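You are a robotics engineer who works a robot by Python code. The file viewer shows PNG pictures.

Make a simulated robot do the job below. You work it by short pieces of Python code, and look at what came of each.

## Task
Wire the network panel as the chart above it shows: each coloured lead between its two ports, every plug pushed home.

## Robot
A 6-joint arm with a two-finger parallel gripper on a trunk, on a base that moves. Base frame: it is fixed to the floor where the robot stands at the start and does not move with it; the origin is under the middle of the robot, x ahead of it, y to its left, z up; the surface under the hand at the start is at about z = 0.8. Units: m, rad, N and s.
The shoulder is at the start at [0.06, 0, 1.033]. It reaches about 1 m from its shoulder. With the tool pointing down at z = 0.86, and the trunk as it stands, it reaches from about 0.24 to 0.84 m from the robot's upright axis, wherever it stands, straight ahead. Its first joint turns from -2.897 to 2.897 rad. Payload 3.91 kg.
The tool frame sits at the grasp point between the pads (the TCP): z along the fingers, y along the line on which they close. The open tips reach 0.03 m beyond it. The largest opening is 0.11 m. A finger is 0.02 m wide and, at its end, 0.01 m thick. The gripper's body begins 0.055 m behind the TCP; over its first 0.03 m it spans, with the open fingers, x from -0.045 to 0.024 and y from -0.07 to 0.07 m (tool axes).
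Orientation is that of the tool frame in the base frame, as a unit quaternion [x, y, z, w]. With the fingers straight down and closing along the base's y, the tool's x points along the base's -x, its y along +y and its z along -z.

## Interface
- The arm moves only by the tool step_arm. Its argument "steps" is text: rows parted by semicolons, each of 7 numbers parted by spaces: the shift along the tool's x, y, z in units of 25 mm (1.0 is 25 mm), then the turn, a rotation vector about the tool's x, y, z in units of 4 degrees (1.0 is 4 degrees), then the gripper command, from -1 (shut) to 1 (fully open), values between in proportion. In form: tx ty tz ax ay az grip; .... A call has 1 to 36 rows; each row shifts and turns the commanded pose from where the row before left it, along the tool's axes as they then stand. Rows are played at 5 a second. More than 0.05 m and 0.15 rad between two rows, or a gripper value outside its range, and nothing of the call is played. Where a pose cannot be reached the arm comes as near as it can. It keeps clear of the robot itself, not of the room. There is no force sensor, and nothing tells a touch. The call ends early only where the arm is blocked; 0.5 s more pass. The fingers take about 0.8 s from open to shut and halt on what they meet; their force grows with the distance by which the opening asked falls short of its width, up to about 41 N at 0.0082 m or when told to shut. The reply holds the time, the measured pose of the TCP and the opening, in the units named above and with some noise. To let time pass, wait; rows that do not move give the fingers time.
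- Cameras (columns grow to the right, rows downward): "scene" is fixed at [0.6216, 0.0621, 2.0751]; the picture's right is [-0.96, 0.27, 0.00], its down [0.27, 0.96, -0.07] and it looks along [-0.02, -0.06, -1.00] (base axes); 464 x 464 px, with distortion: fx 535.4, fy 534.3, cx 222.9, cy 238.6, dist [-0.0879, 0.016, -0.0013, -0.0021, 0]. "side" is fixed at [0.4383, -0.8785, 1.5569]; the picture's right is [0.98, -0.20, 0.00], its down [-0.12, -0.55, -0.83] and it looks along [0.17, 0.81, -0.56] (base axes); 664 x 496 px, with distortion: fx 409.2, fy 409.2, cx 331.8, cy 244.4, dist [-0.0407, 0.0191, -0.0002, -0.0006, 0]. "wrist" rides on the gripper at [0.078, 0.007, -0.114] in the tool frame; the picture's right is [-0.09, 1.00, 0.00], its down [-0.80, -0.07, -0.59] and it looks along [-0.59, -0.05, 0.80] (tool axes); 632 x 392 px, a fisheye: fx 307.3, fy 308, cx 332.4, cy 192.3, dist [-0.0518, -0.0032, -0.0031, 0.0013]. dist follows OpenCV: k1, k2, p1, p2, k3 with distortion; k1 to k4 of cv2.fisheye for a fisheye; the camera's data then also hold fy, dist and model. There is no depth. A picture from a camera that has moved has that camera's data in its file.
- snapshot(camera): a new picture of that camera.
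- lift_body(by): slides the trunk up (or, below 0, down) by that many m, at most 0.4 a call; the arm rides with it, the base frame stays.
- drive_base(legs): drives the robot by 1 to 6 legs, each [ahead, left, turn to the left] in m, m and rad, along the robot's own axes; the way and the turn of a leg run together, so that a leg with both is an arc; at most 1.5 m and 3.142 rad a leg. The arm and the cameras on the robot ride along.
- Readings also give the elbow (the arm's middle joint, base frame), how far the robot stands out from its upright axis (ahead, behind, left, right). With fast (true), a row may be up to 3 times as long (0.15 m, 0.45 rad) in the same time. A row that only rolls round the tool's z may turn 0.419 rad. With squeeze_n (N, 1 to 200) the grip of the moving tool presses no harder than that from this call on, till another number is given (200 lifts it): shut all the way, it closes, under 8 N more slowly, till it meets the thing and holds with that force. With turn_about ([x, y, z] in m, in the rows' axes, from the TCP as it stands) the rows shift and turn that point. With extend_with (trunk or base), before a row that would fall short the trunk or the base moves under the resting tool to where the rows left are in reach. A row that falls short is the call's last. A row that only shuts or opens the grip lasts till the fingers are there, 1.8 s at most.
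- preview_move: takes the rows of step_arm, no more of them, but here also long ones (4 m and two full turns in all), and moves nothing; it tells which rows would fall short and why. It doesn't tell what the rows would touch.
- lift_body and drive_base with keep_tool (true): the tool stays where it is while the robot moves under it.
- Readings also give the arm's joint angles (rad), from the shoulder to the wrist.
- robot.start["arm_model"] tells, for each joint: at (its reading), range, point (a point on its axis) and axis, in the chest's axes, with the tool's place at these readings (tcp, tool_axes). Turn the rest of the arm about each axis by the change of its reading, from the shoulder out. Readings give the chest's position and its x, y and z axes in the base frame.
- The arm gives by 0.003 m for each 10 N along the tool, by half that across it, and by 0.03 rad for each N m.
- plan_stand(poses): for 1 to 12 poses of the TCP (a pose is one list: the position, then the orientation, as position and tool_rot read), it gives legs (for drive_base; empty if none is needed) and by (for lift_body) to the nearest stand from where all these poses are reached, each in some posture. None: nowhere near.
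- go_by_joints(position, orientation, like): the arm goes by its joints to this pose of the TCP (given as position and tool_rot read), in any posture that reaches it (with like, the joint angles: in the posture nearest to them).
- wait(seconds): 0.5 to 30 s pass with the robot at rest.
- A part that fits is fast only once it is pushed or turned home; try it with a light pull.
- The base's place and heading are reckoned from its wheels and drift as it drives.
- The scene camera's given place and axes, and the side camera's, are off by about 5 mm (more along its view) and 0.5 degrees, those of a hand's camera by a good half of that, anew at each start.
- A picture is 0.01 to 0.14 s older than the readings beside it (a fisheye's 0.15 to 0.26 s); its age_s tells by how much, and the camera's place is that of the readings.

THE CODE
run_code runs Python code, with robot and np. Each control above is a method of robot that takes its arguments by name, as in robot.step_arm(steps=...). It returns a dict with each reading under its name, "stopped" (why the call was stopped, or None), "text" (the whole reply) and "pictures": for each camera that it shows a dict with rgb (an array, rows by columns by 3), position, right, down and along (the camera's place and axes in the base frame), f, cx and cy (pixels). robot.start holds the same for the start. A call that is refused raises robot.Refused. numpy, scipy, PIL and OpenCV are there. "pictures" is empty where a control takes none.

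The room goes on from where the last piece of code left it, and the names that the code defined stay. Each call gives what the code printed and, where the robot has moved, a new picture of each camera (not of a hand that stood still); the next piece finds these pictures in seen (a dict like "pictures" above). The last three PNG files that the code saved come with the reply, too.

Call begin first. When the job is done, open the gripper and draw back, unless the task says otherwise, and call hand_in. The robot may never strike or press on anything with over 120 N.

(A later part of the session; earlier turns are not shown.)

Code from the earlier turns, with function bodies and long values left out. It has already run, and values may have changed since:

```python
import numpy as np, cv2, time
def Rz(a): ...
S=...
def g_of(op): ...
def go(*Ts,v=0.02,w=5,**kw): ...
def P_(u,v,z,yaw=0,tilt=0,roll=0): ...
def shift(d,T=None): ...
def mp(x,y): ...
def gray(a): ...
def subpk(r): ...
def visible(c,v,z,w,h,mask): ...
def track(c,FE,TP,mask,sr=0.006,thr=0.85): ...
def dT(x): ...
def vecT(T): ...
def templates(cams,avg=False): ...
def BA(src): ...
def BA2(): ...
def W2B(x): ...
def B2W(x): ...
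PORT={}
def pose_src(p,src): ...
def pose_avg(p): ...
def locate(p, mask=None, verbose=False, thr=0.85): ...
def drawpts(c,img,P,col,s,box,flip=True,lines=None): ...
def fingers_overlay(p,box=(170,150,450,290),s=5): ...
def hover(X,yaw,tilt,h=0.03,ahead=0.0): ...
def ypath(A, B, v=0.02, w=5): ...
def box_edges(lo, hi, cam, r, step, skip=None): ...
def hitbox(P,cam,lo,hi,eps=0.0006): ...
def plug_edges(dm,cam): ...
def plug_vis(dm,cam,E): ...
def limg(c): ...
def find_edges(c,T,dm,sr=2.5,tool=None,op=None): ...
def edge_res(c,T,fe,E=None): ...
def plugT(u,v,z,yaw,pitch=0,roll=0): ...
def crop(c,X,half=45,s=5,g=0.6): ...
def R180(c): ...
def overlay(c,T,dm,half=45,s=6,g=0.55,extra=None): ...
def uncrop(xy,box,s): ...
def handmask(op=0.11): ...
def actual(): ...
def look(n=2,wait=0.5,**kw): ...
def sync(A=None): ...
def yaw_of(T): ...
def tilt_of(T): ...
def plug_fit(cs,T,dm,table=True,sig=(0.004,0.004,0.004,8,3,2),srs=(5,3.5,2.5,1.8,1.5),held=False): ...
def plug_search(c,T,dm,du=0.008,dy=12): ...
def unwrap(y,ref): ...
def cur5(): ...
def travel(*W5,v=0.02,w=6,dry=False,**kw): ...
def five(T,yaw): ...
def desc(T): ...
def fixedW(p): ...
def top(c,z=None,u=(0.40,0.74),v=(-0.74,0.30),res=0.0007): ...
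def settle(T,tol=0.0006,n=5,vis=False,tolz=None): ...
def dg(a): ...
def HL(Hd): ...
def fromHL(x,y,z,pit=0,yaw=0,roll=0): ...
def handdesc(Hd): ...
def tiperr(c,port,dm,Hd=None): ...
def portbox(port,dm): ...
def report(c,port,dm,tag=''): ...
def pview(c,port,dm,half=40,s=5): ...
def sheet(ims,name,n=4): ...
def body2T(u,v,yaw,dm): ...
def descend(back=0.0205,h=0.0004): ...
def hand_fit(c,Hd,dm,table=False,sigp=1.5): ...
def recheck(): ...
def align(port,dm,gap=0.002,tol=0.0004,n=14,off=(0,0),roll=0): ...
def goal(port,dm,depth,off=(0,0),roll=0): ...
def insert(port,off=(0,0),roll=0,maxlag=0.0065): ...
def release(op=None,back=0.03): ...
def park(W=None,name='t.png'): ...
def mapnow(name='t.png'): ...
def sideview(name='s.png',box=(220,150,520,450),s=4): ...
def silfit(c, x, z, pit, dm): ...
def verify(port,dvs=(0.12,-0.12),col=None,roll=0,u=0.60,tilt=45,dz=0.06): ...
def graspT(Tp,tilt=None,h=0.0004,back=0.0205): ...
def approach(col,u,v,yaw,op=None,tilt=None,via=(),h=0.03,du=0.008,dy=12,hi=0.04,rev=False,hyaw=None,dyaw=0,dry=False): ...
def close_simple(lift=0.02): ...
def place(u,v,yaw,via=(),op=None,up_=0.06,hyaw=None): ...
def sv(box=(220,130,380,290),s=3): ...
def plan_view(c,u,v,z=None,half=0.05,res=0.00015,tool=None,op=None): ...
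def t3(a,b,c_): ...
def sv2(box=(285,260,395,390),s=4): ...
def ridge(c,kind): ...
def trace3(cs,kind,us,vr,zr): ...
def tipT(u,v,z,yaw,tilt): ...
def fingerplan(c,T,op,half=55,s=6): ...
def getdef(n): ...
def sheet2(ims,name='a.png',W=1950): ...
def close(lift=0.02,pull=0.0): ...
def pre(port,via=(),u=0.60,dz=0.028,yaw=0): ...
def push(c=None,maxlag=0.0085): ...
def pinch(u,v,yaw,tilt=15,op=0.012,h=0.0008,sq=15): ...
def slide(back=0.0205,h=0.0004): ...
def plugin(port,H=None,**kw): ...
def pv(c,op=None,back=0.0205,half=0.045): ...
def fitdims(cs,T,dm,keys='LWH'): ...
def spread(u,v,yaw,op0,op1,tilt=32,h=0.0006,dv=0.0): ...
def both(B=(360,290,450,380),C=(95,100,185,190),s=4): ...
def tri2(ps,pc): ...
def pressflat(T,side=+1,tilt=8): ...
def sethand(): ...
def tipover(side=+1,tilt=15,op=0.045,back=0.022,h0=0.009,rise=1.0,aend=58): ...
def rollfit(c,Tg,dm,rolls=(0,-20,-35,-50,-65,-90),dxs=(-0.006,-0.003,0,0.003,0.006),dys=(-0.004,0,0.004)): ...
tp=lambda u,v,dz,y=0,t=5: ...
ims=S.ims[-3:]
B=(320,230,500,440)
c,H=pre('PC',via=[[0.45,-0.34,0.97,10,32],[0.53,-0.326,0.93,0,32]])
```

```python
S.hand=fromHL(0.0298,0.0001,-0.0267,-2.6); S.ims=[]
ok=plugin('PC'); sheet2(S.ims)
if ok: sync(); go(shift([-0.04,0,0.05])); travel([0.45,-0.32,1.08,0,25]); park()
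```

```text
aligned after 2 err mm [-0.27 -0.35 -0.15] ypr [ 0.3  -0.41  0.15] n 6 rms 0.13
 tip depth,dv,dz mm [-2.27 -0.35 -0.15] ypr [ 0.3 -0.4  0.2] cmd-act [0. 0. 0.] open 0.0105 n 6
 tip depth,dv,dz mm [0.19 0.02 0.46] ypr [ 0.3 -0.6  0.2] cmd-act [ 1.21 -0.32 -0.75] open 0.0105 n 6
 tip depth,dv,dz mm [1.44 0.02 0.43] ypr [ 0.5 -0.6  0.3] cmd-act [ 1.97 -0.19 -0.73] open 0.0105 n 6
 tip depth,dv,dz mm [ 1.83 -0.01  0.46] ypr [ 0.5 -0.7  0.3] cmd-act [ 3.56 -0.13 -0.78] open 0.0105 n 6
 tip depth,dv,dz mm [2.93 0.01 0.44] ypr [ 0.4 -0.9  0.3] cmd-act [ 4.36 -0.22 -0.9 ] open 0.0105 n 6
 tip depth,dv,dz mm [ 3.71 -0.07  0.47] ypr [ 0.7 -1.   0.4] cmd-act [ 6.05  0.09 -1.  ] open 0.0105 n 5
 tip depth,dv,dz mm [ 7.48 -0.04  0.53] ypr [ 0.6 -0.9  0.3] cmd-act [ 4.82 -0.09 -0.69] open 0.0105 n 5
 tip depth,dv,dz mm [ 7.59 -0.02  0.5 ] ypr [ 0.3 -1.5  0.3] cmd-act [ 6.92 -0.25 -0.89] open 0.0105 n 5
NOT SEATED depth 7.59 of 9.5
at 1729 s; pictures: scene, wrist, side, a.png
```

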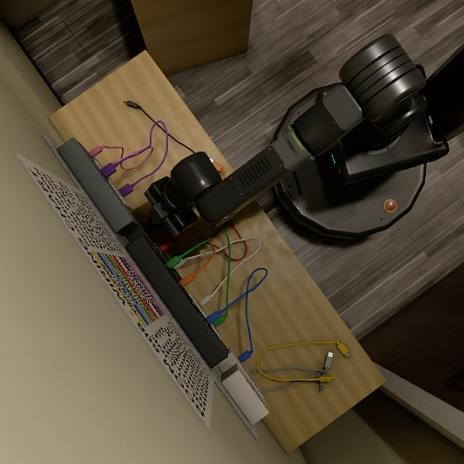

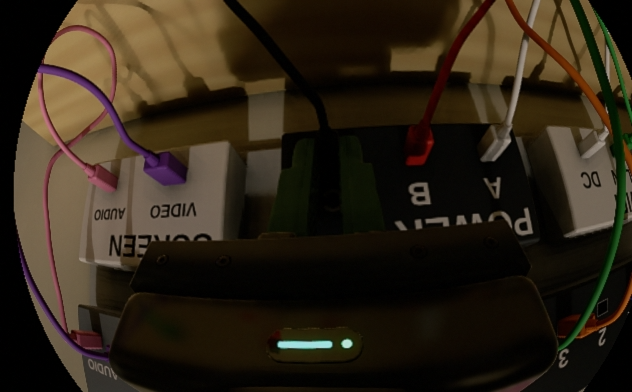

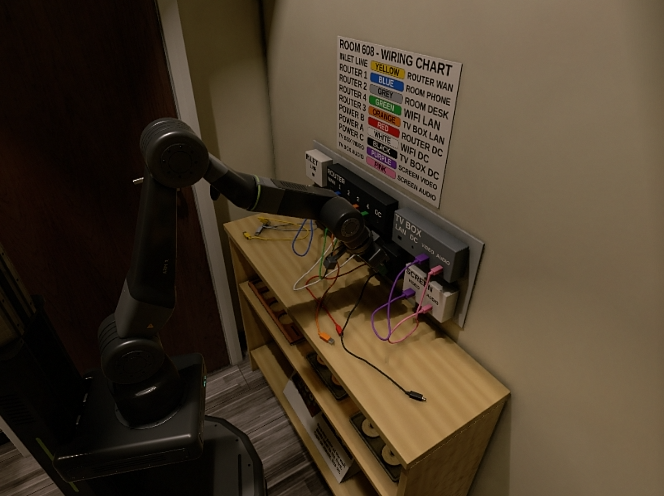

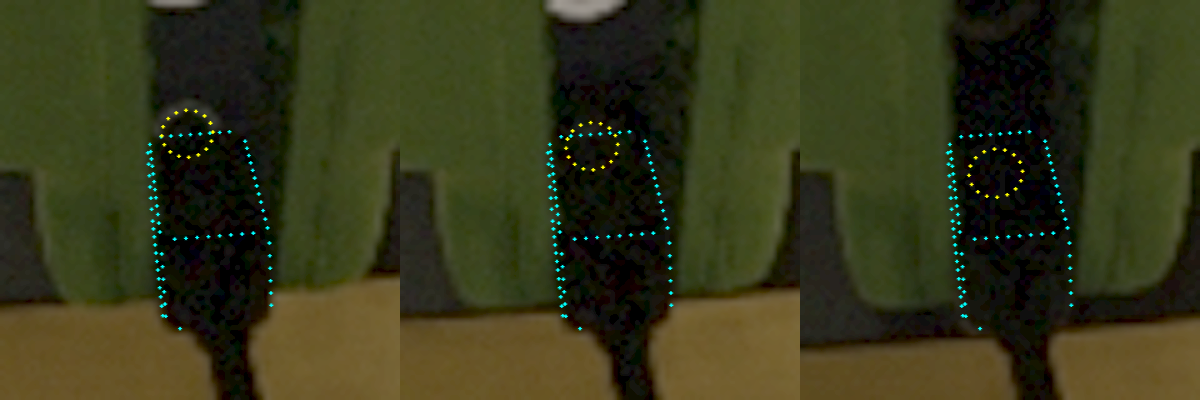

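```python
S.ims=[]; print(release()); ims=list(S.ims)
sync(); go(shift([-0.02,0,0.02]))
cs=[]; port='PC'; Tin=plugT(S.uf,*PORT[port][1:],0,0,0)
for dv,yw in ((-0.035,25),):
    go(P_(0.605,PORT[port][1]+dv,PORT[port][2]+0.05,yw,20),grip=g_of(0.08)); cs.append(look(3))
go(P_(0.615,PORT[port][1],PORT[port][2]+0.05,0,12)); cs.append(look(3))
ims+=[overlay(x,Tin,S.dm,33,6,0.4) for x in cs]+[crop(x,Tin[:3,3]+[-0.008,0,0],33,6,0.4)[0] for x in cs]
Tf,q=plug_fit(cs,Tin,S.dm,table=False,sig=(.004,.0004,.0004,1,1,3),srs=(4,3,2,1.5)); print('offset from flush',dg((Tf[:3,3]-Tin[:3,3])*1e3),q)
sheet2(ims)
sync(); travel([0.56,-0.326,1.0,0,20],[0.45,-0.32,1.08,0,25],grip=g_of(0.03)); park()
```

```text
pull tip depth,dv,dz mm [ 7.56 -0.02  0.61] ypr [ 0.4 -0.5  0.3] cmd-act [-0.8   0.06  0.59] open 0.0105 n 5
push tip depth,dv,dz mm [ 7.53 -0.    0.58] ypr [ 0.4 -0.8  0.2] cmd-act [ 4.37 -0.07 -0.22] open 0.0105 n 5
True
offset from flush [-0.56 -0.24 -0.09] 28.297524020523994
at 1746 s; pictures: scene, wrist, side, a.png, t.png
```

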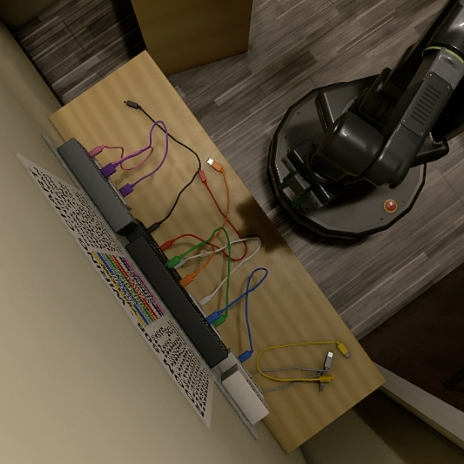

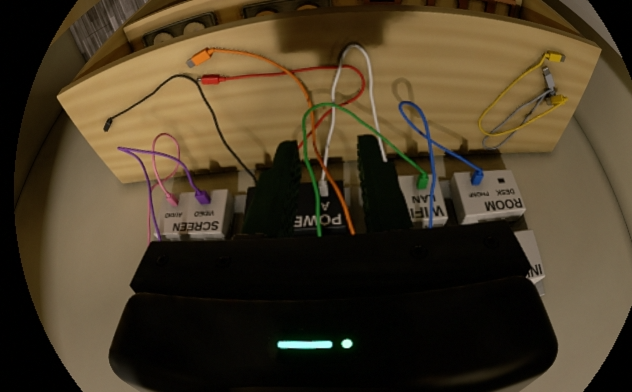

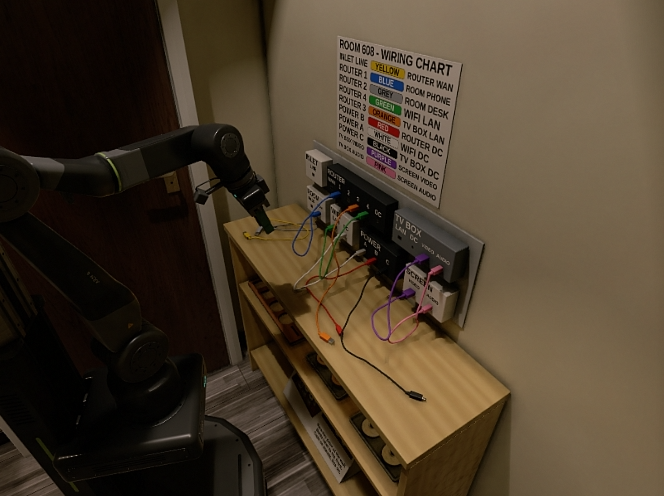

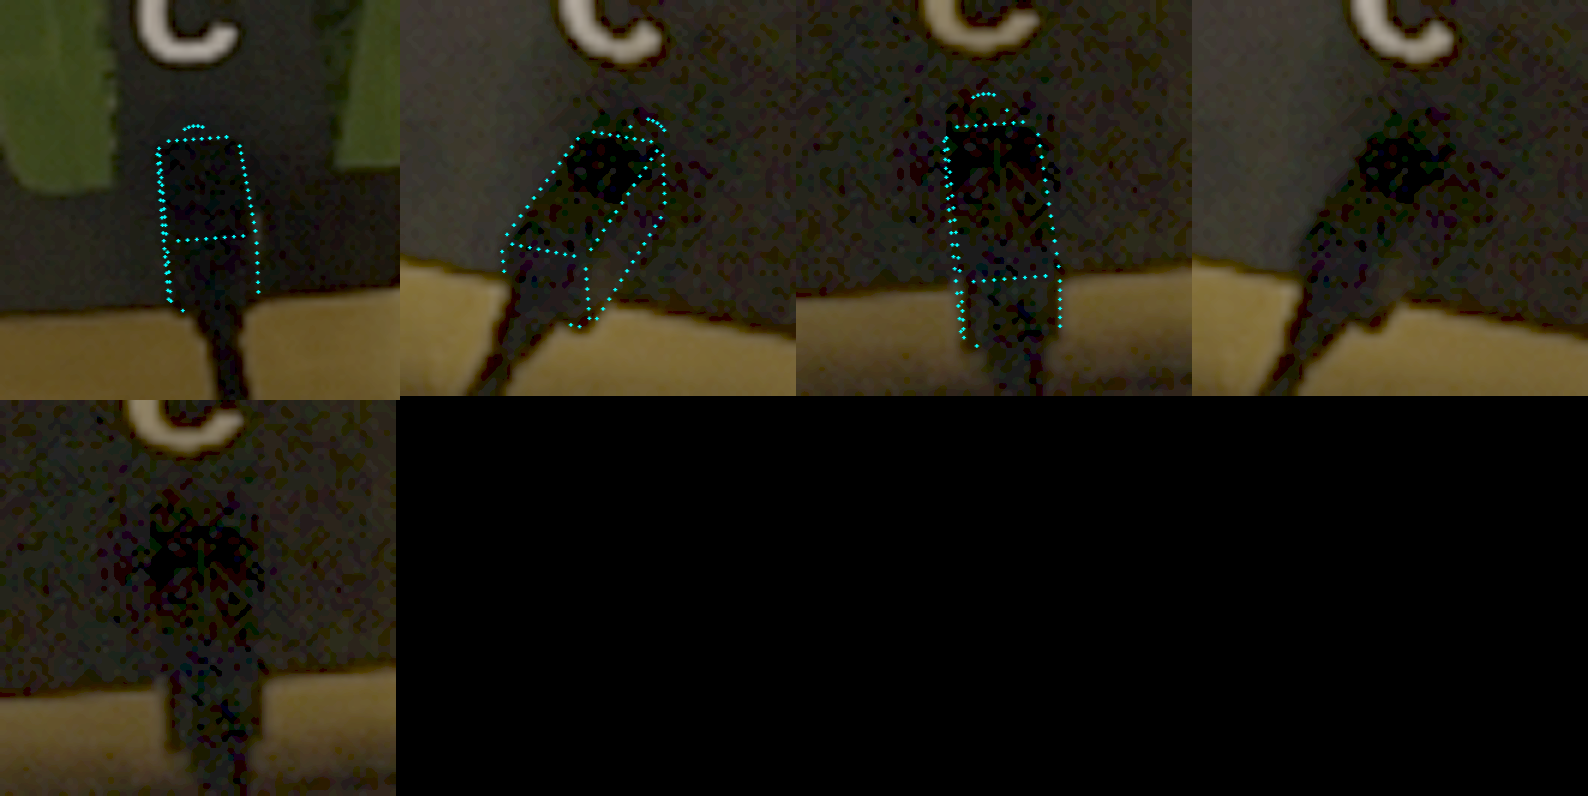

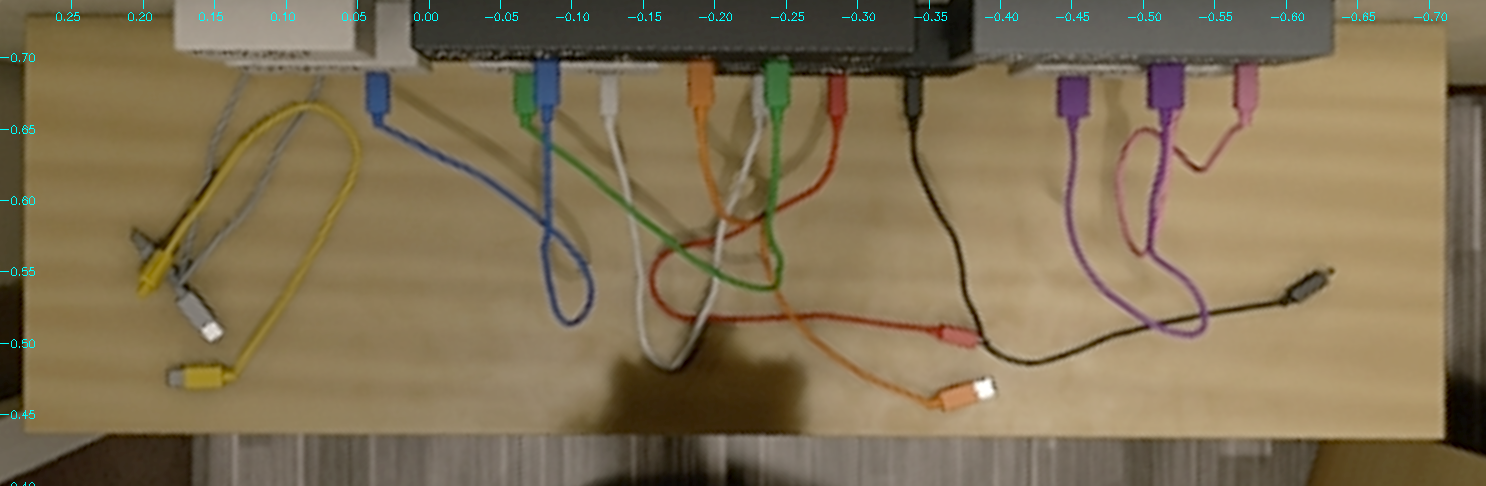

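```python
c=approach('black',0.539,-0.615,-57,op=0.021,via=[[0.40,-0.58,1.08,-10,25],[0.50,-0.64,1.0,-40,32],[0.51,-0.63,0.93,-50,32]],du=0.007,dy=10,hi=0.02)
sheet2([pv(c),S.ims[0],sv((340,280,500,440),3)])
```

```text
found [ 0.5462 -0.626   0.8068] ypr [-56.5  -2.1  -1.8] q 63
at 1755 s; pictures: scene, wrist, side, a.png
```

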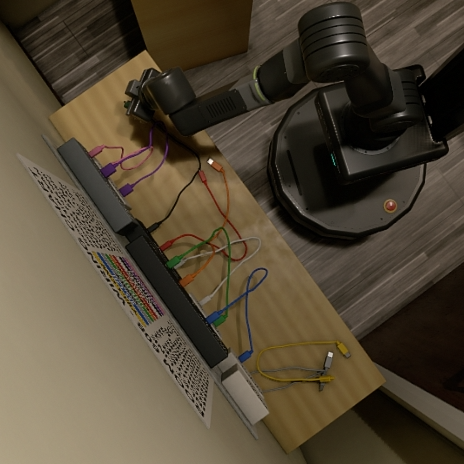

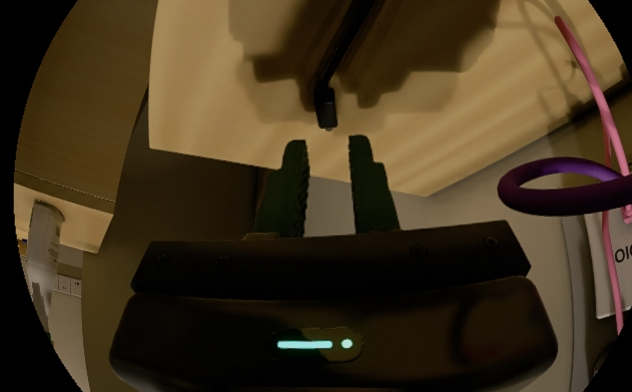

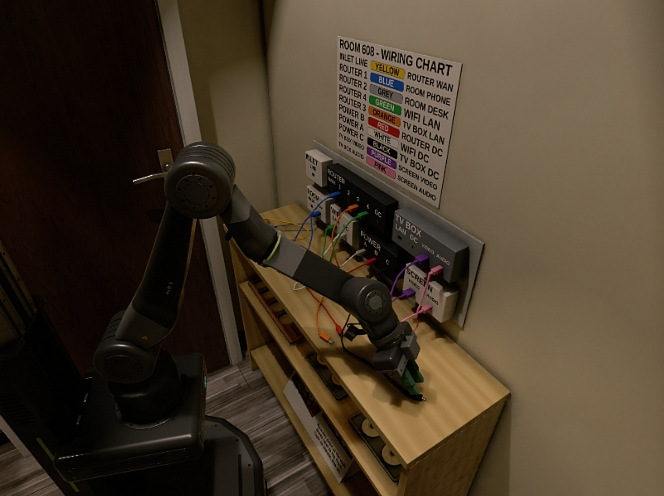

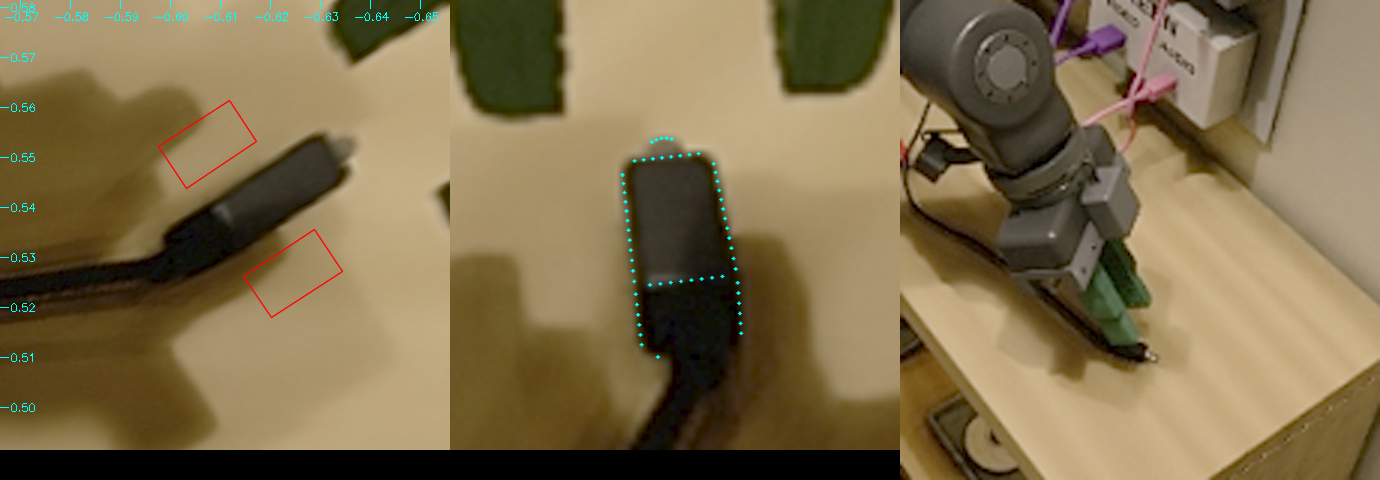

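```python
descend(); close(); sethand(); ims=S.ims[-2:]
B=(320,230,500,440)
sync(); travel([0.46,-0.61,0.87,-50,32],[0.43,-0.56,0.96,-30,32],[0.44,-0.45,1.05,-10,32],v=0.012); ims.append(sv(B,2))
c,H=pre('TDC',via=[[0.52,-0.41,1.06,0,32]]); ims.append(sv(B,2))
sheet2(ims+S.ims[1:])
```

```text
low [ 0.5464 -0.6261  0.8067] ypr [-56.6  -2.2  -1.4] q 96
at grasp, err mm [ 1.29  1.2  -0.29]
pre [ 0.5462 -0.6262  0.8069] ypr [-57.1  -1.3  -2.7] q 51
open  [ 0.0286 -0.0017 -0.025 ] ypr [-0.3 -0.8 -2.9]
shut  [ 0.0309  0.0001 -0.0259] ypr [ 0.  -0.8  0. ] q 30 opening 0.0107
lift  [ 0.0309  0.     -0.0259] ypr [-0.  -0.3 -0. ] q 37 opening 0.0107
use   [ 0.0309  0.0001 -0.0259] ypr [ 0.  -0.6  0. ]
held  [ 0.0309  0.0002 -0.0259] ypr [-0.  -0.5 -0. ] q 34 opening 0.0107
at 1775 s; pictures: scene, wrist, side, a.png
```

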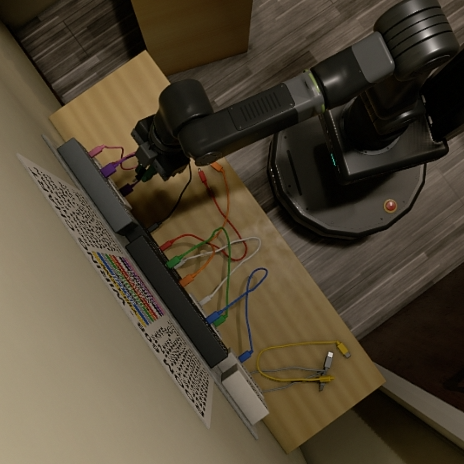

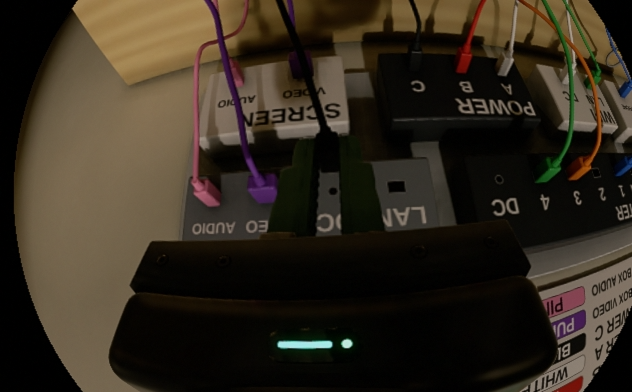

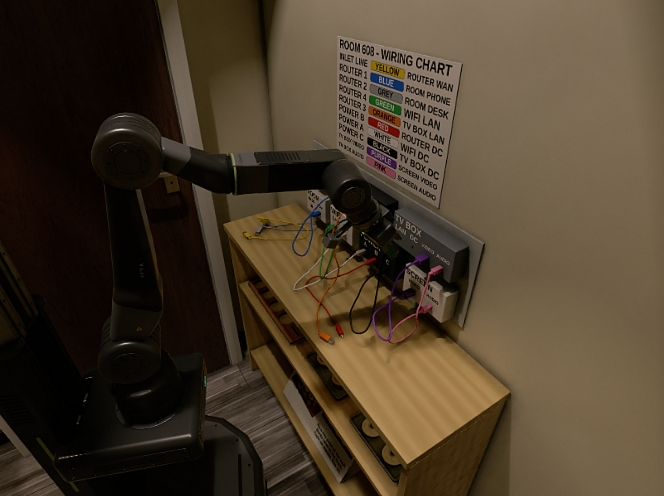

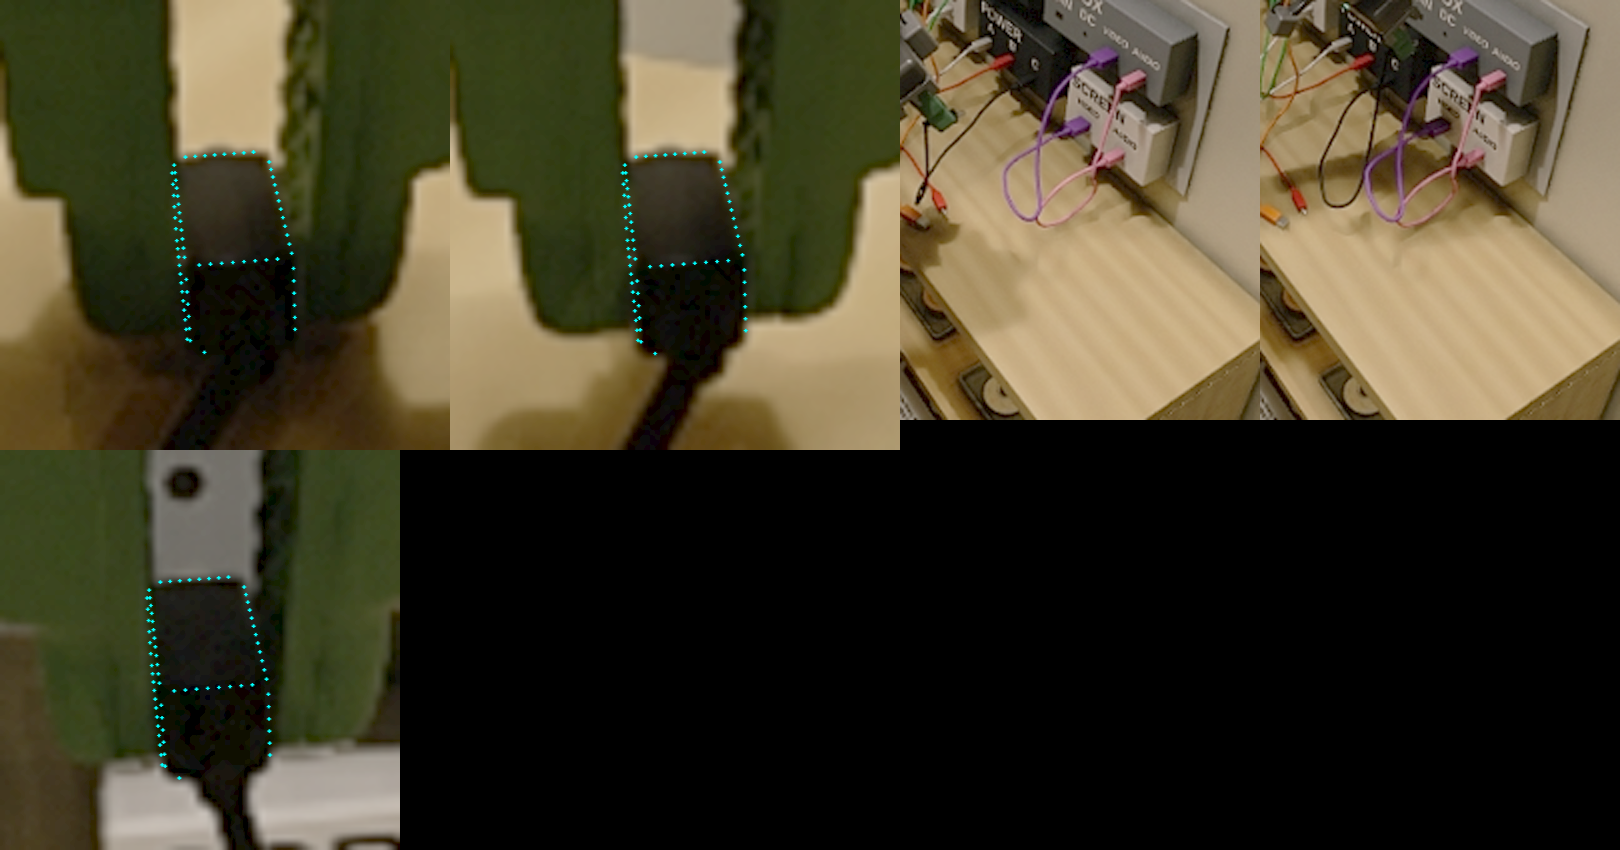

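```python
S.hand=fromHL(0.0312,0.0001,-0.0260,-0.8); S.ims=[]
ok=plugin('TDC'); sheet2(S.ims)
if ok: sync(); go(shift([-0.04,0,0.04])); travel([0.45,-0.36,1.10,0,25]); park()
```

```text
aligned after 3 err mm [-0.36 -0.16  0.37] ypr [ 0.11 -0.16  0.07] n 10 rms 0.08
 tip depth,dv,dz mm [-2.36 -0.16  0.37] ypr [ 0.1 -0.2  0.1] cmd-act [0. 0. 0.] open 0.0107 n 10
 tip depth,dv,dz mm [ 1.69  0.33 -0.52] ypr [ 0.3 -0.3  0.2] cmd-act [-0.25 -0.33  0.78] open 0.0107 n 10
 tip depth,dv,dz mm [ 2.47  0.27 -0.55] ypr [ 0.3 -0.4  0.2] cmd-act [ 0.92 -0.25  0.75] open 0.0107 n 9
 tip depth,dv,dz mm [ 3.76  0.33 -0.56] ypr [ 0.2 -0.5  0.2] cmd-act [ 2.06 -0.36  0.65] open 0.0107 n 9
 tip depth,dv,dz mm [ 4.76  0.29 -0.58] ypr [ 0.3 -0.7  0.2] cmd-act [ 3.48 -0.07  0.35] open 0.0107 n 9
 tip depth,dv,dz mm [ 8.88  0.28 -0.54] ypr [ 0.2 -0.7  0.2] cmd-act [ 1.9  -0.12  0.26] open 0.0107 n 8
 tip depth,dv,dz mm [ 9.9   0.31 -0.52] ypr [ 0.2 -0.8  0.2] cmd-act [ 3.29 -0.15  0.04] open 0.0107 n 9
 tip depth,dv,dz mm [ 9.97  0.31 -0.55] ypr [ 0.2 -1.2  0.2] cmd-act [ 5.58 -0.04 -0.17] open 0.0107 n 9
SEATED depth 9.97 of 9.5
pull tip depth,dv,dz mm [ 9.85  0.3  -0.45] ypr [0.1 0.1 0. ] cmd-act [-0.59 -0.15  0.82] open 0.0107 n 8
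push tip depth,dv,dz mm [ 9.87  0.32 -0.52] ypr [ 0.2 -0.7  0.2] cmd-act [ 4.1   0.1  -0.53] open 0.0107 n 9
released True
at 1801 s; pictures: scene, wrist, side, a.png, t.png
```

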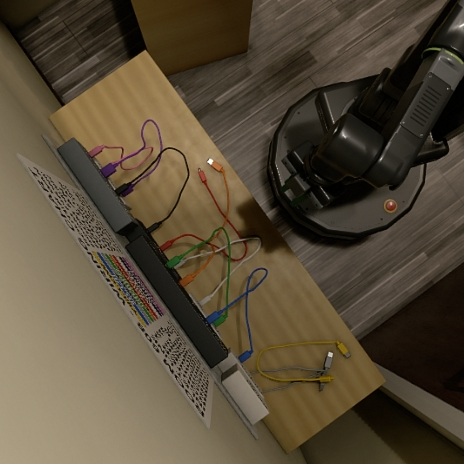

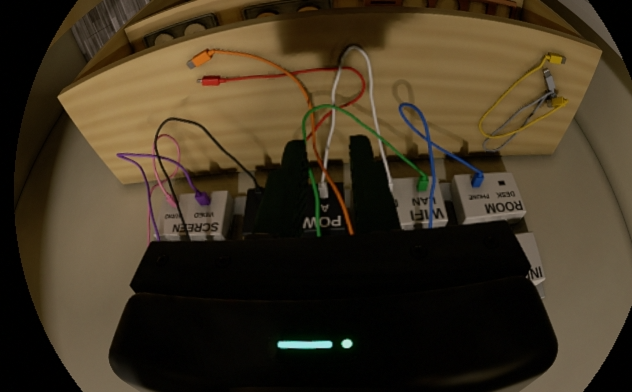

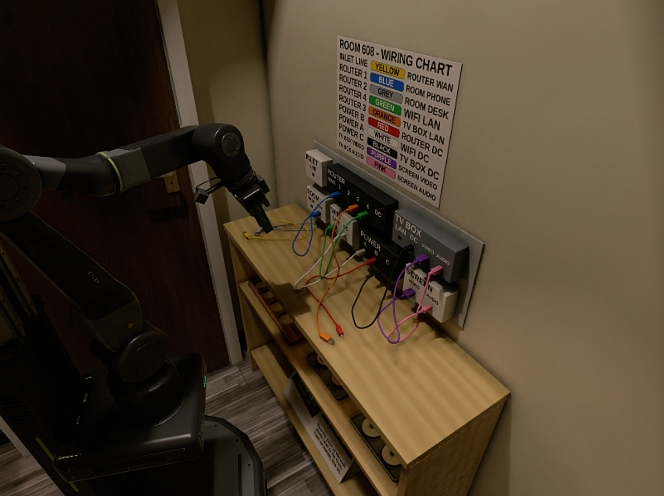

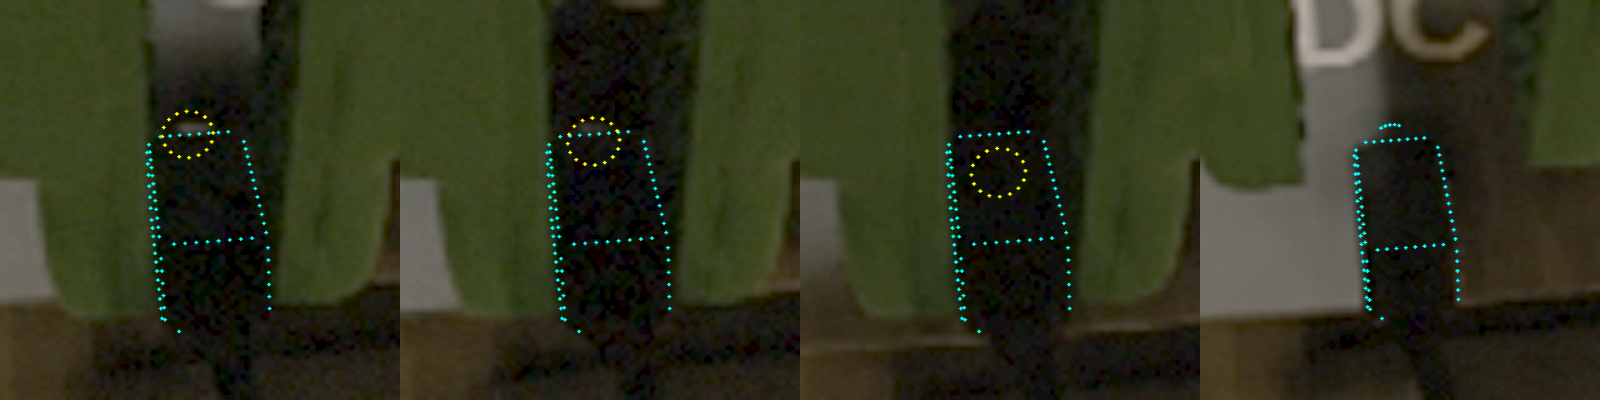

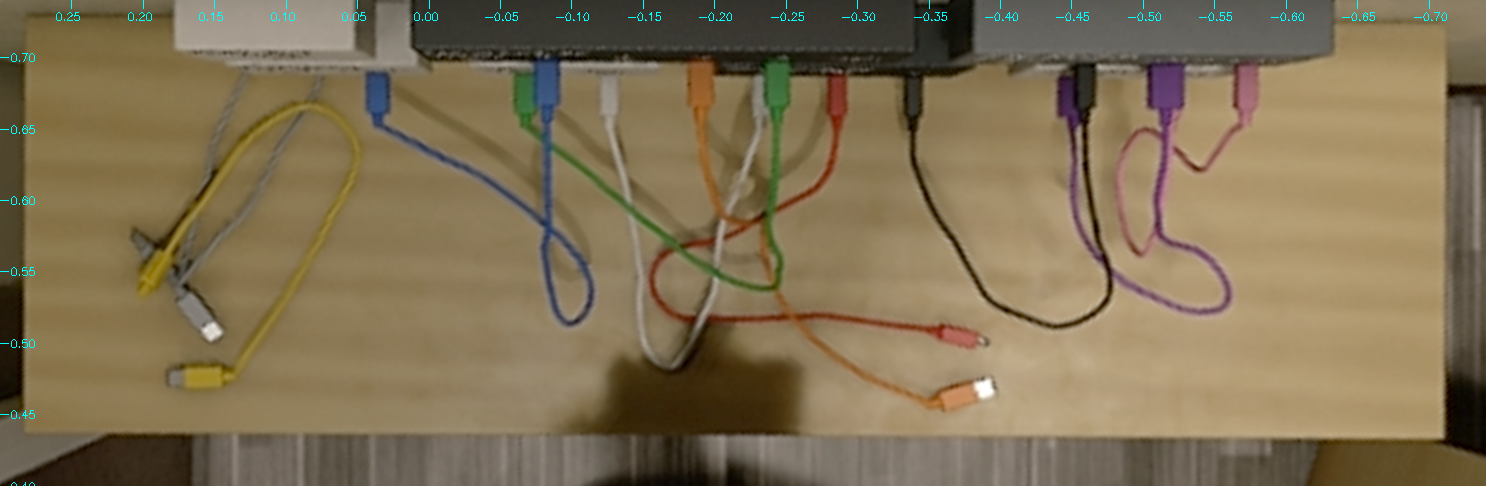

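```python
via=[[0.43,-0.36,1.02,-50,30]]
approach('orange',0.463,-0.372,-70,op=0.022,via=via,dry=True)
c=approach('orange',0.463,-0.372,-70,op=0.022,via=via,du=0.007,dy=10)
sheet2([pv(c),S.ims[0]])
```

```text
check: clear(finger,body,arm) [0.0014 0.0613 0.1016] ikerr 0.0000 maxjump 0.10 min wrist 0.69 q_end [-0.43  0.48  0.    2.05 -0.94  0.69  2.07]
found [ 0.4654 -0.3841  0.8066] ypr [-73.2  -0.5   0.7] q 54
at 1806 s; pictures: scene, wrist, side, a.png
```

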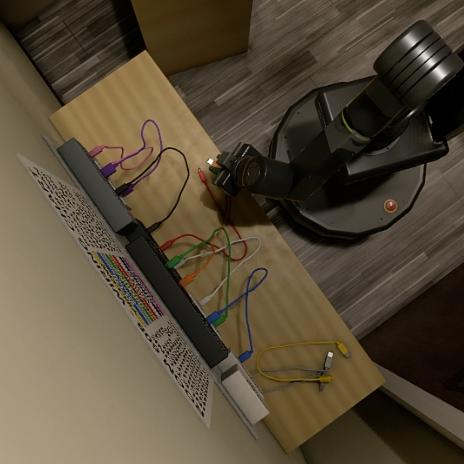

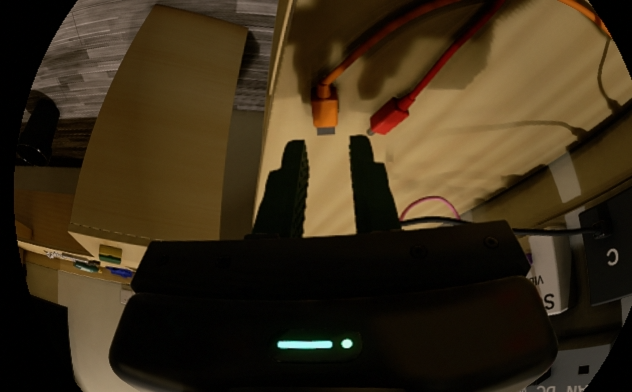

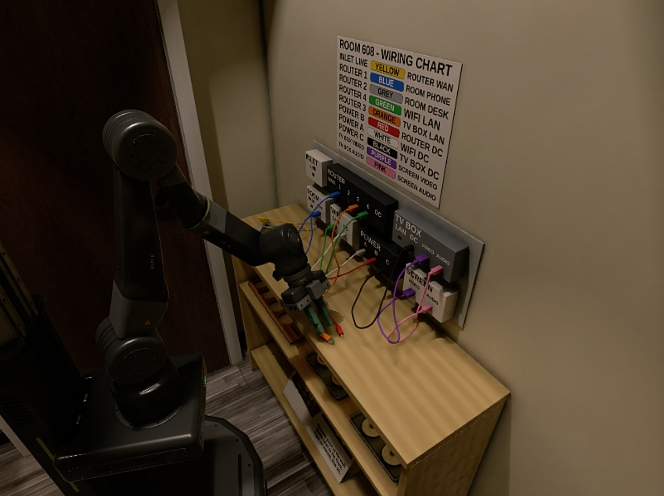

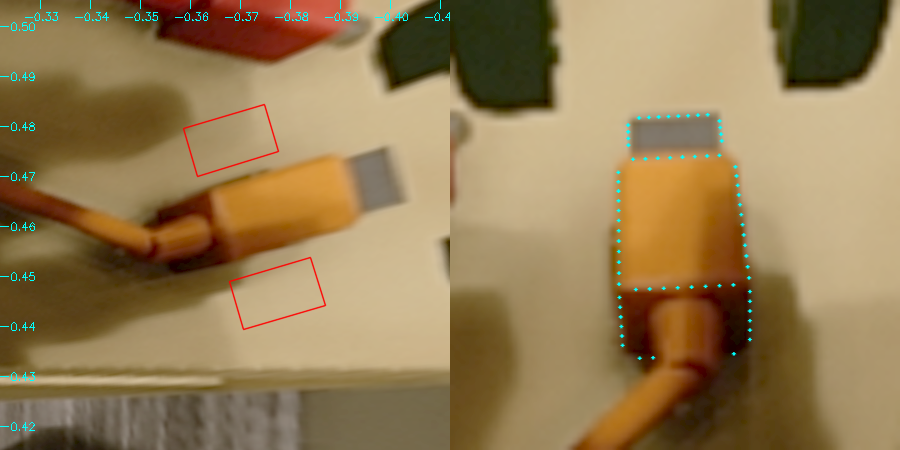

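```python
descend(); close(); sethand(); ims=S.ims[-2:]
c,H=pre('TLAN',via=[[0.46,-0.37,0.97,-50,32],[0.51,-0.365,1.06,0,32]]); ims.append(sv((280,190,440,350),3))
sheet2(ims+S.ims[1:])
```

```text
low [ 0.4661 -0.3839  0.8072] ypr [-72.6   0.    5.7] q 73
at grasp, err mm [-0.68  0.98 -0.52]
pre [ 0.4657 -0.384   0.8068] ypr [-72.8  -0.6   2.2] q 54
open  [ 0.0293 -0.0003 -0.0254] ypr [-0.3 -0.5  2.4]
shut  [ 0.0319  0.0001 -0.0257] ypr [ 0.   0.1 -0. ] q 40 opening 0.0135
lift  [ 0.0318  0.0001 -0.0256] ypr [ 0.   0.1 -0. ] q 43 opening 0.0135
use   [ 0.0318  0.0001 -0.0257] ypr [ 0. -0.  0.]
held  [ 0.0317 -0.0001 -0.0257] ypr [-0.   0.1 -0. ] q 38 opening 0.0135
at 1823 s; pictures: scene, wrist, side, a.png
```

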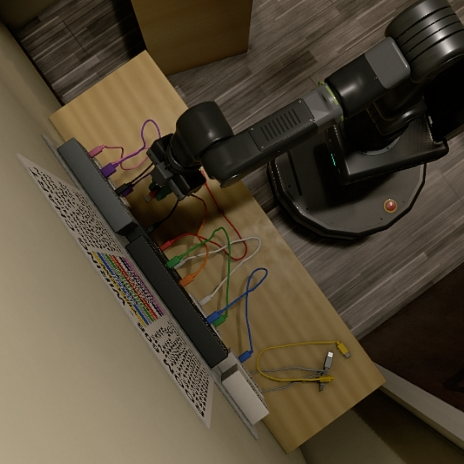

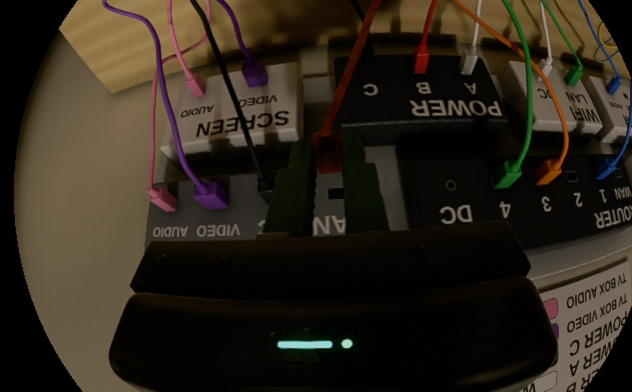

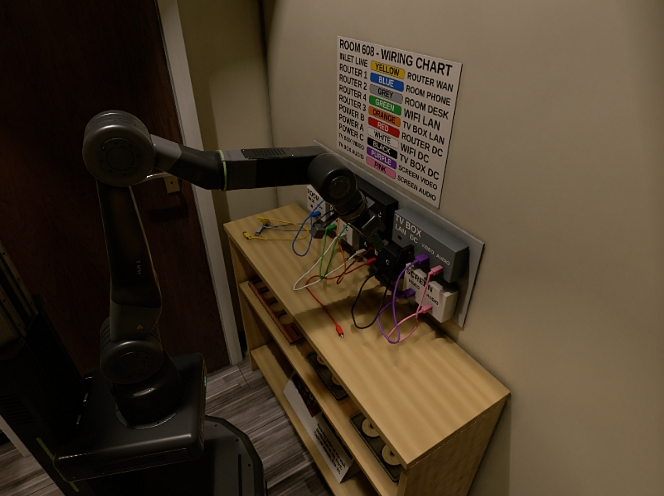

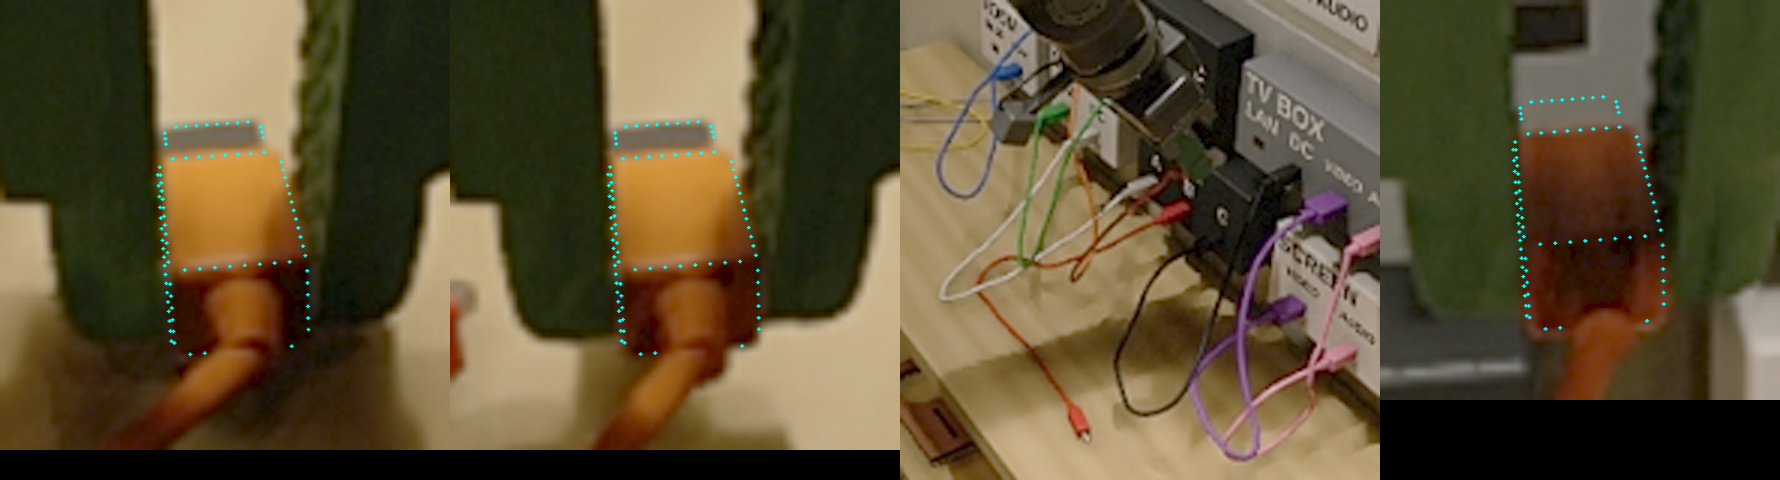

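```python
S.hand=fromHL(0.0308,0.0001,-0.0253,-0.2); S.ims=[]
ok=plugin('TLAN'); sheet2(S.ims)
if ok: sync(); go(shift([-0.04,0,0.04])); travel([0.45,-0.33,1.10,0,25]); park()
```

```text
aligned after 5 err mm [ 0.35 -0.14  0.48] ypr [-0.02  0.23  0.13] n 15 rms 0.07
 tip depth,dv,dz mm [-1.65 -0.14  0.48] ypr [-0.   0.2  0.1] cmd-act [0. 0. 0.] open 0.0135 n 15
 tip depth,dv,dz mm [1.11 0.44 0.26] ypr [-0.   0.1  0.1] cmd-act [ 0.32 -0.58  0.09] open 0.0135 n 16
 tip depth,dv,dz mm [ 2.32 -0.14  0.27] ypr [ 0.1 -0.1  0.2] cmd-act [ 1.02  0.17 -0.06] open 0.0135 n 16
 tip depth,dv,dz mm [ 3.78 -0.14  0.24] ypr [ 0.  -0.2  0.2] cmd-act [ 2.05  0.05 -0.05] open 0.0135 n 15
 tip depth,dv,dz mm [ 6.22 -0.18  0.21] ypr [ 0.1 -0.2  0.2] cmd-act [ 2.09  0.17 -0.04] open 0.0135 n 14
 tip depth,dv,dz mm [ 7.2  -0.16  0.19] ypr [ 0.  -0.2  0.1] cmd-act [ 3.62 -0.03  0.  ] open 0.0135 n 14
 tip depth,dv,dz mm [ 7.89 -0.17  0.2 ] ypr [ 0.2 -0.5  0.3] cmd-act [ 5.29  0.16 -0.25] open 0.0135 n 13
 tip depth,dv,dz mm [11.51 -0.18  0.18] ypr [ 0.  -0.4  0.2] cmd-act [ 4.2  -0.03 -0.1 ] open 0.0135 n 13
 tip depth,dv,dz mm [12.38 -0.17  0.17] ypr [ 0.1 -0.8  0.3] cmd-act [ 5.68  0.08 -0.31] open 0.0135 n 13
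 tip depth,dv,dz mm [12.42 -0.19  0.13] ypr [ 0.1 -1.2  0.3] cmd-act [ 7.93  0.08 -0.52] open 0.0135 n 13
SEATED depth 12.42 of 12.4
pull tip depth,dv,dz mm [12.38 -0.17  0.26] ypr [-0.1  0.1  0.1] cmd-act [-0.64 -0.24  0.9 ] open 0.0135 n 13
push tip depth,dv,dz mm [12.4  -0.17  0.2 ] ypr [-0.  -0.4  0.1] cmd-act [ 4.25  0.01 -0.33] open 0.0135 n 13
released True
at 1853 s; pictures: scene, wrist, side, a.png, t.png
```

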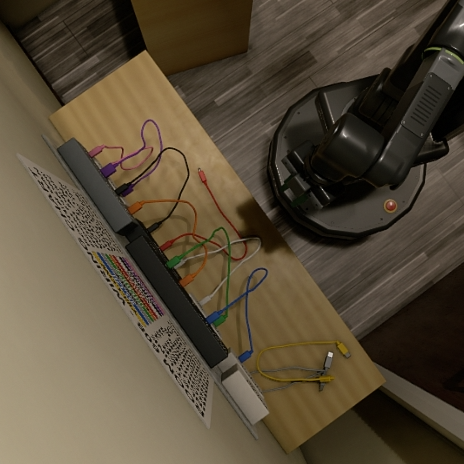

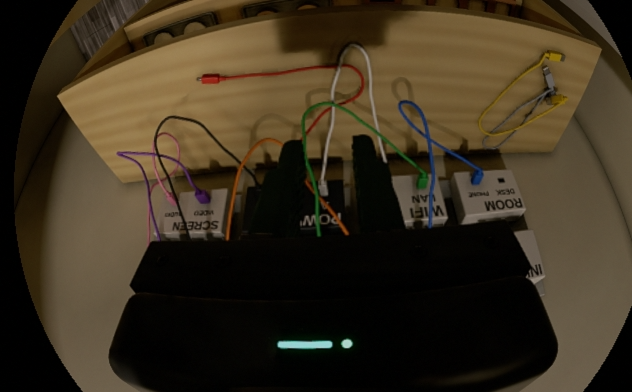

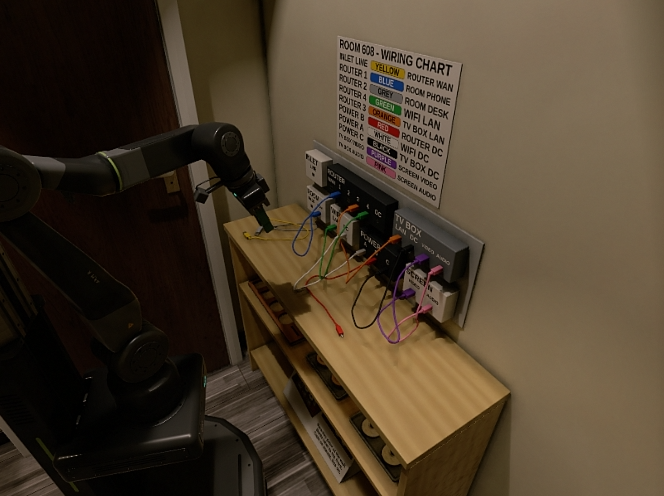

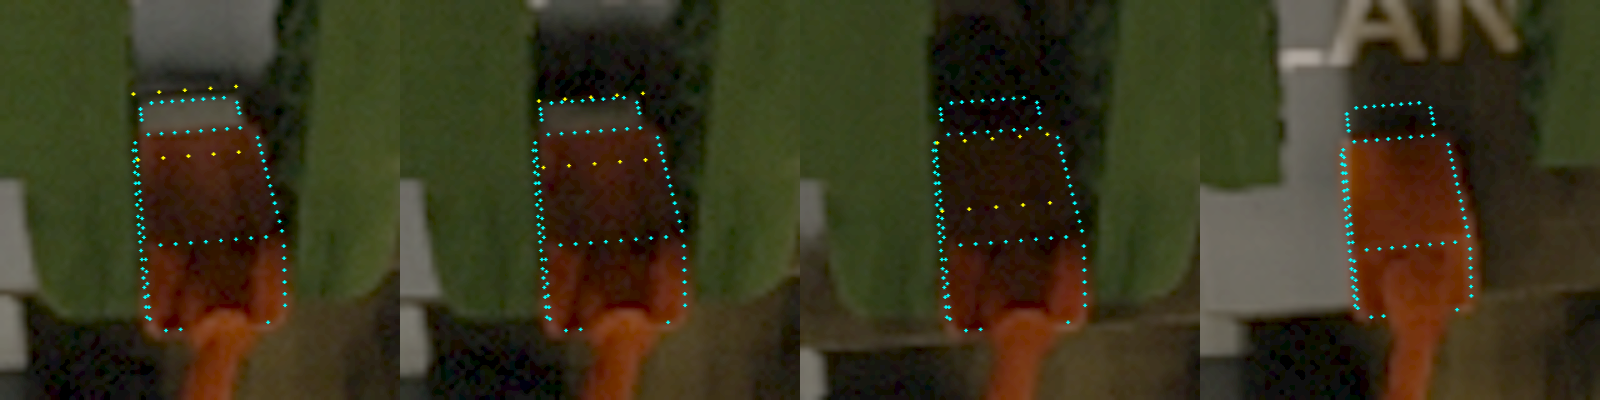

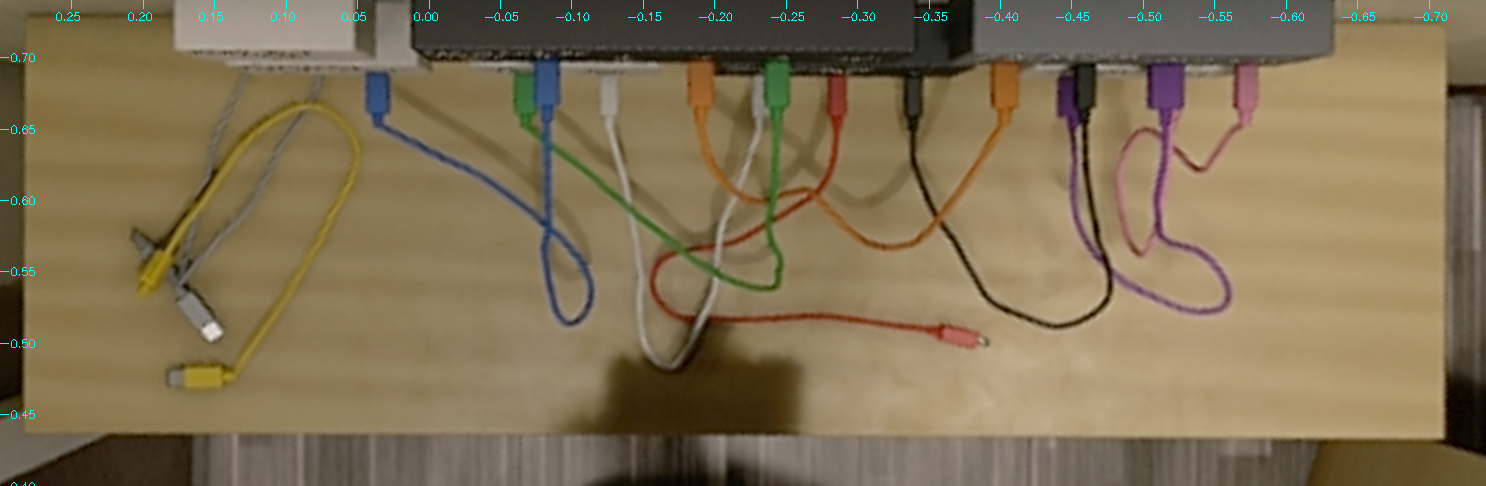

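```python
via=[[0.43,-0.36,1.02,-50,30],[0.46,-0.37,0.93,-65,32]]
c=approach('red',0.504,-0.371,-104,op=0.036,via=via,du=0.007,dy=10,dyaw=34,hyaw=-70,hi=0.015)
Gt=graspT(S.Tp,S.tilt,back=0.013); Gt=shift(-Rz(np.radians(-70))@[0.007,0,0],Gt)
p=S.Tp[:3,3]-S.Tp[:3,0]*0.018
sheet2([plan_view(c,p[0],p[1],z=S.zt+0.005,half=0.045,res=0.0002,tool=Gt,op=0.036),S.ims[0],sv((280,220,420,360),3)])
```

```text
found [ 0.5014 -0.3843  0.8066] ypr [-101.1   -1.7    0.3] q 58
at 1859 s; pictures: scene, wrist, side, a.png
```

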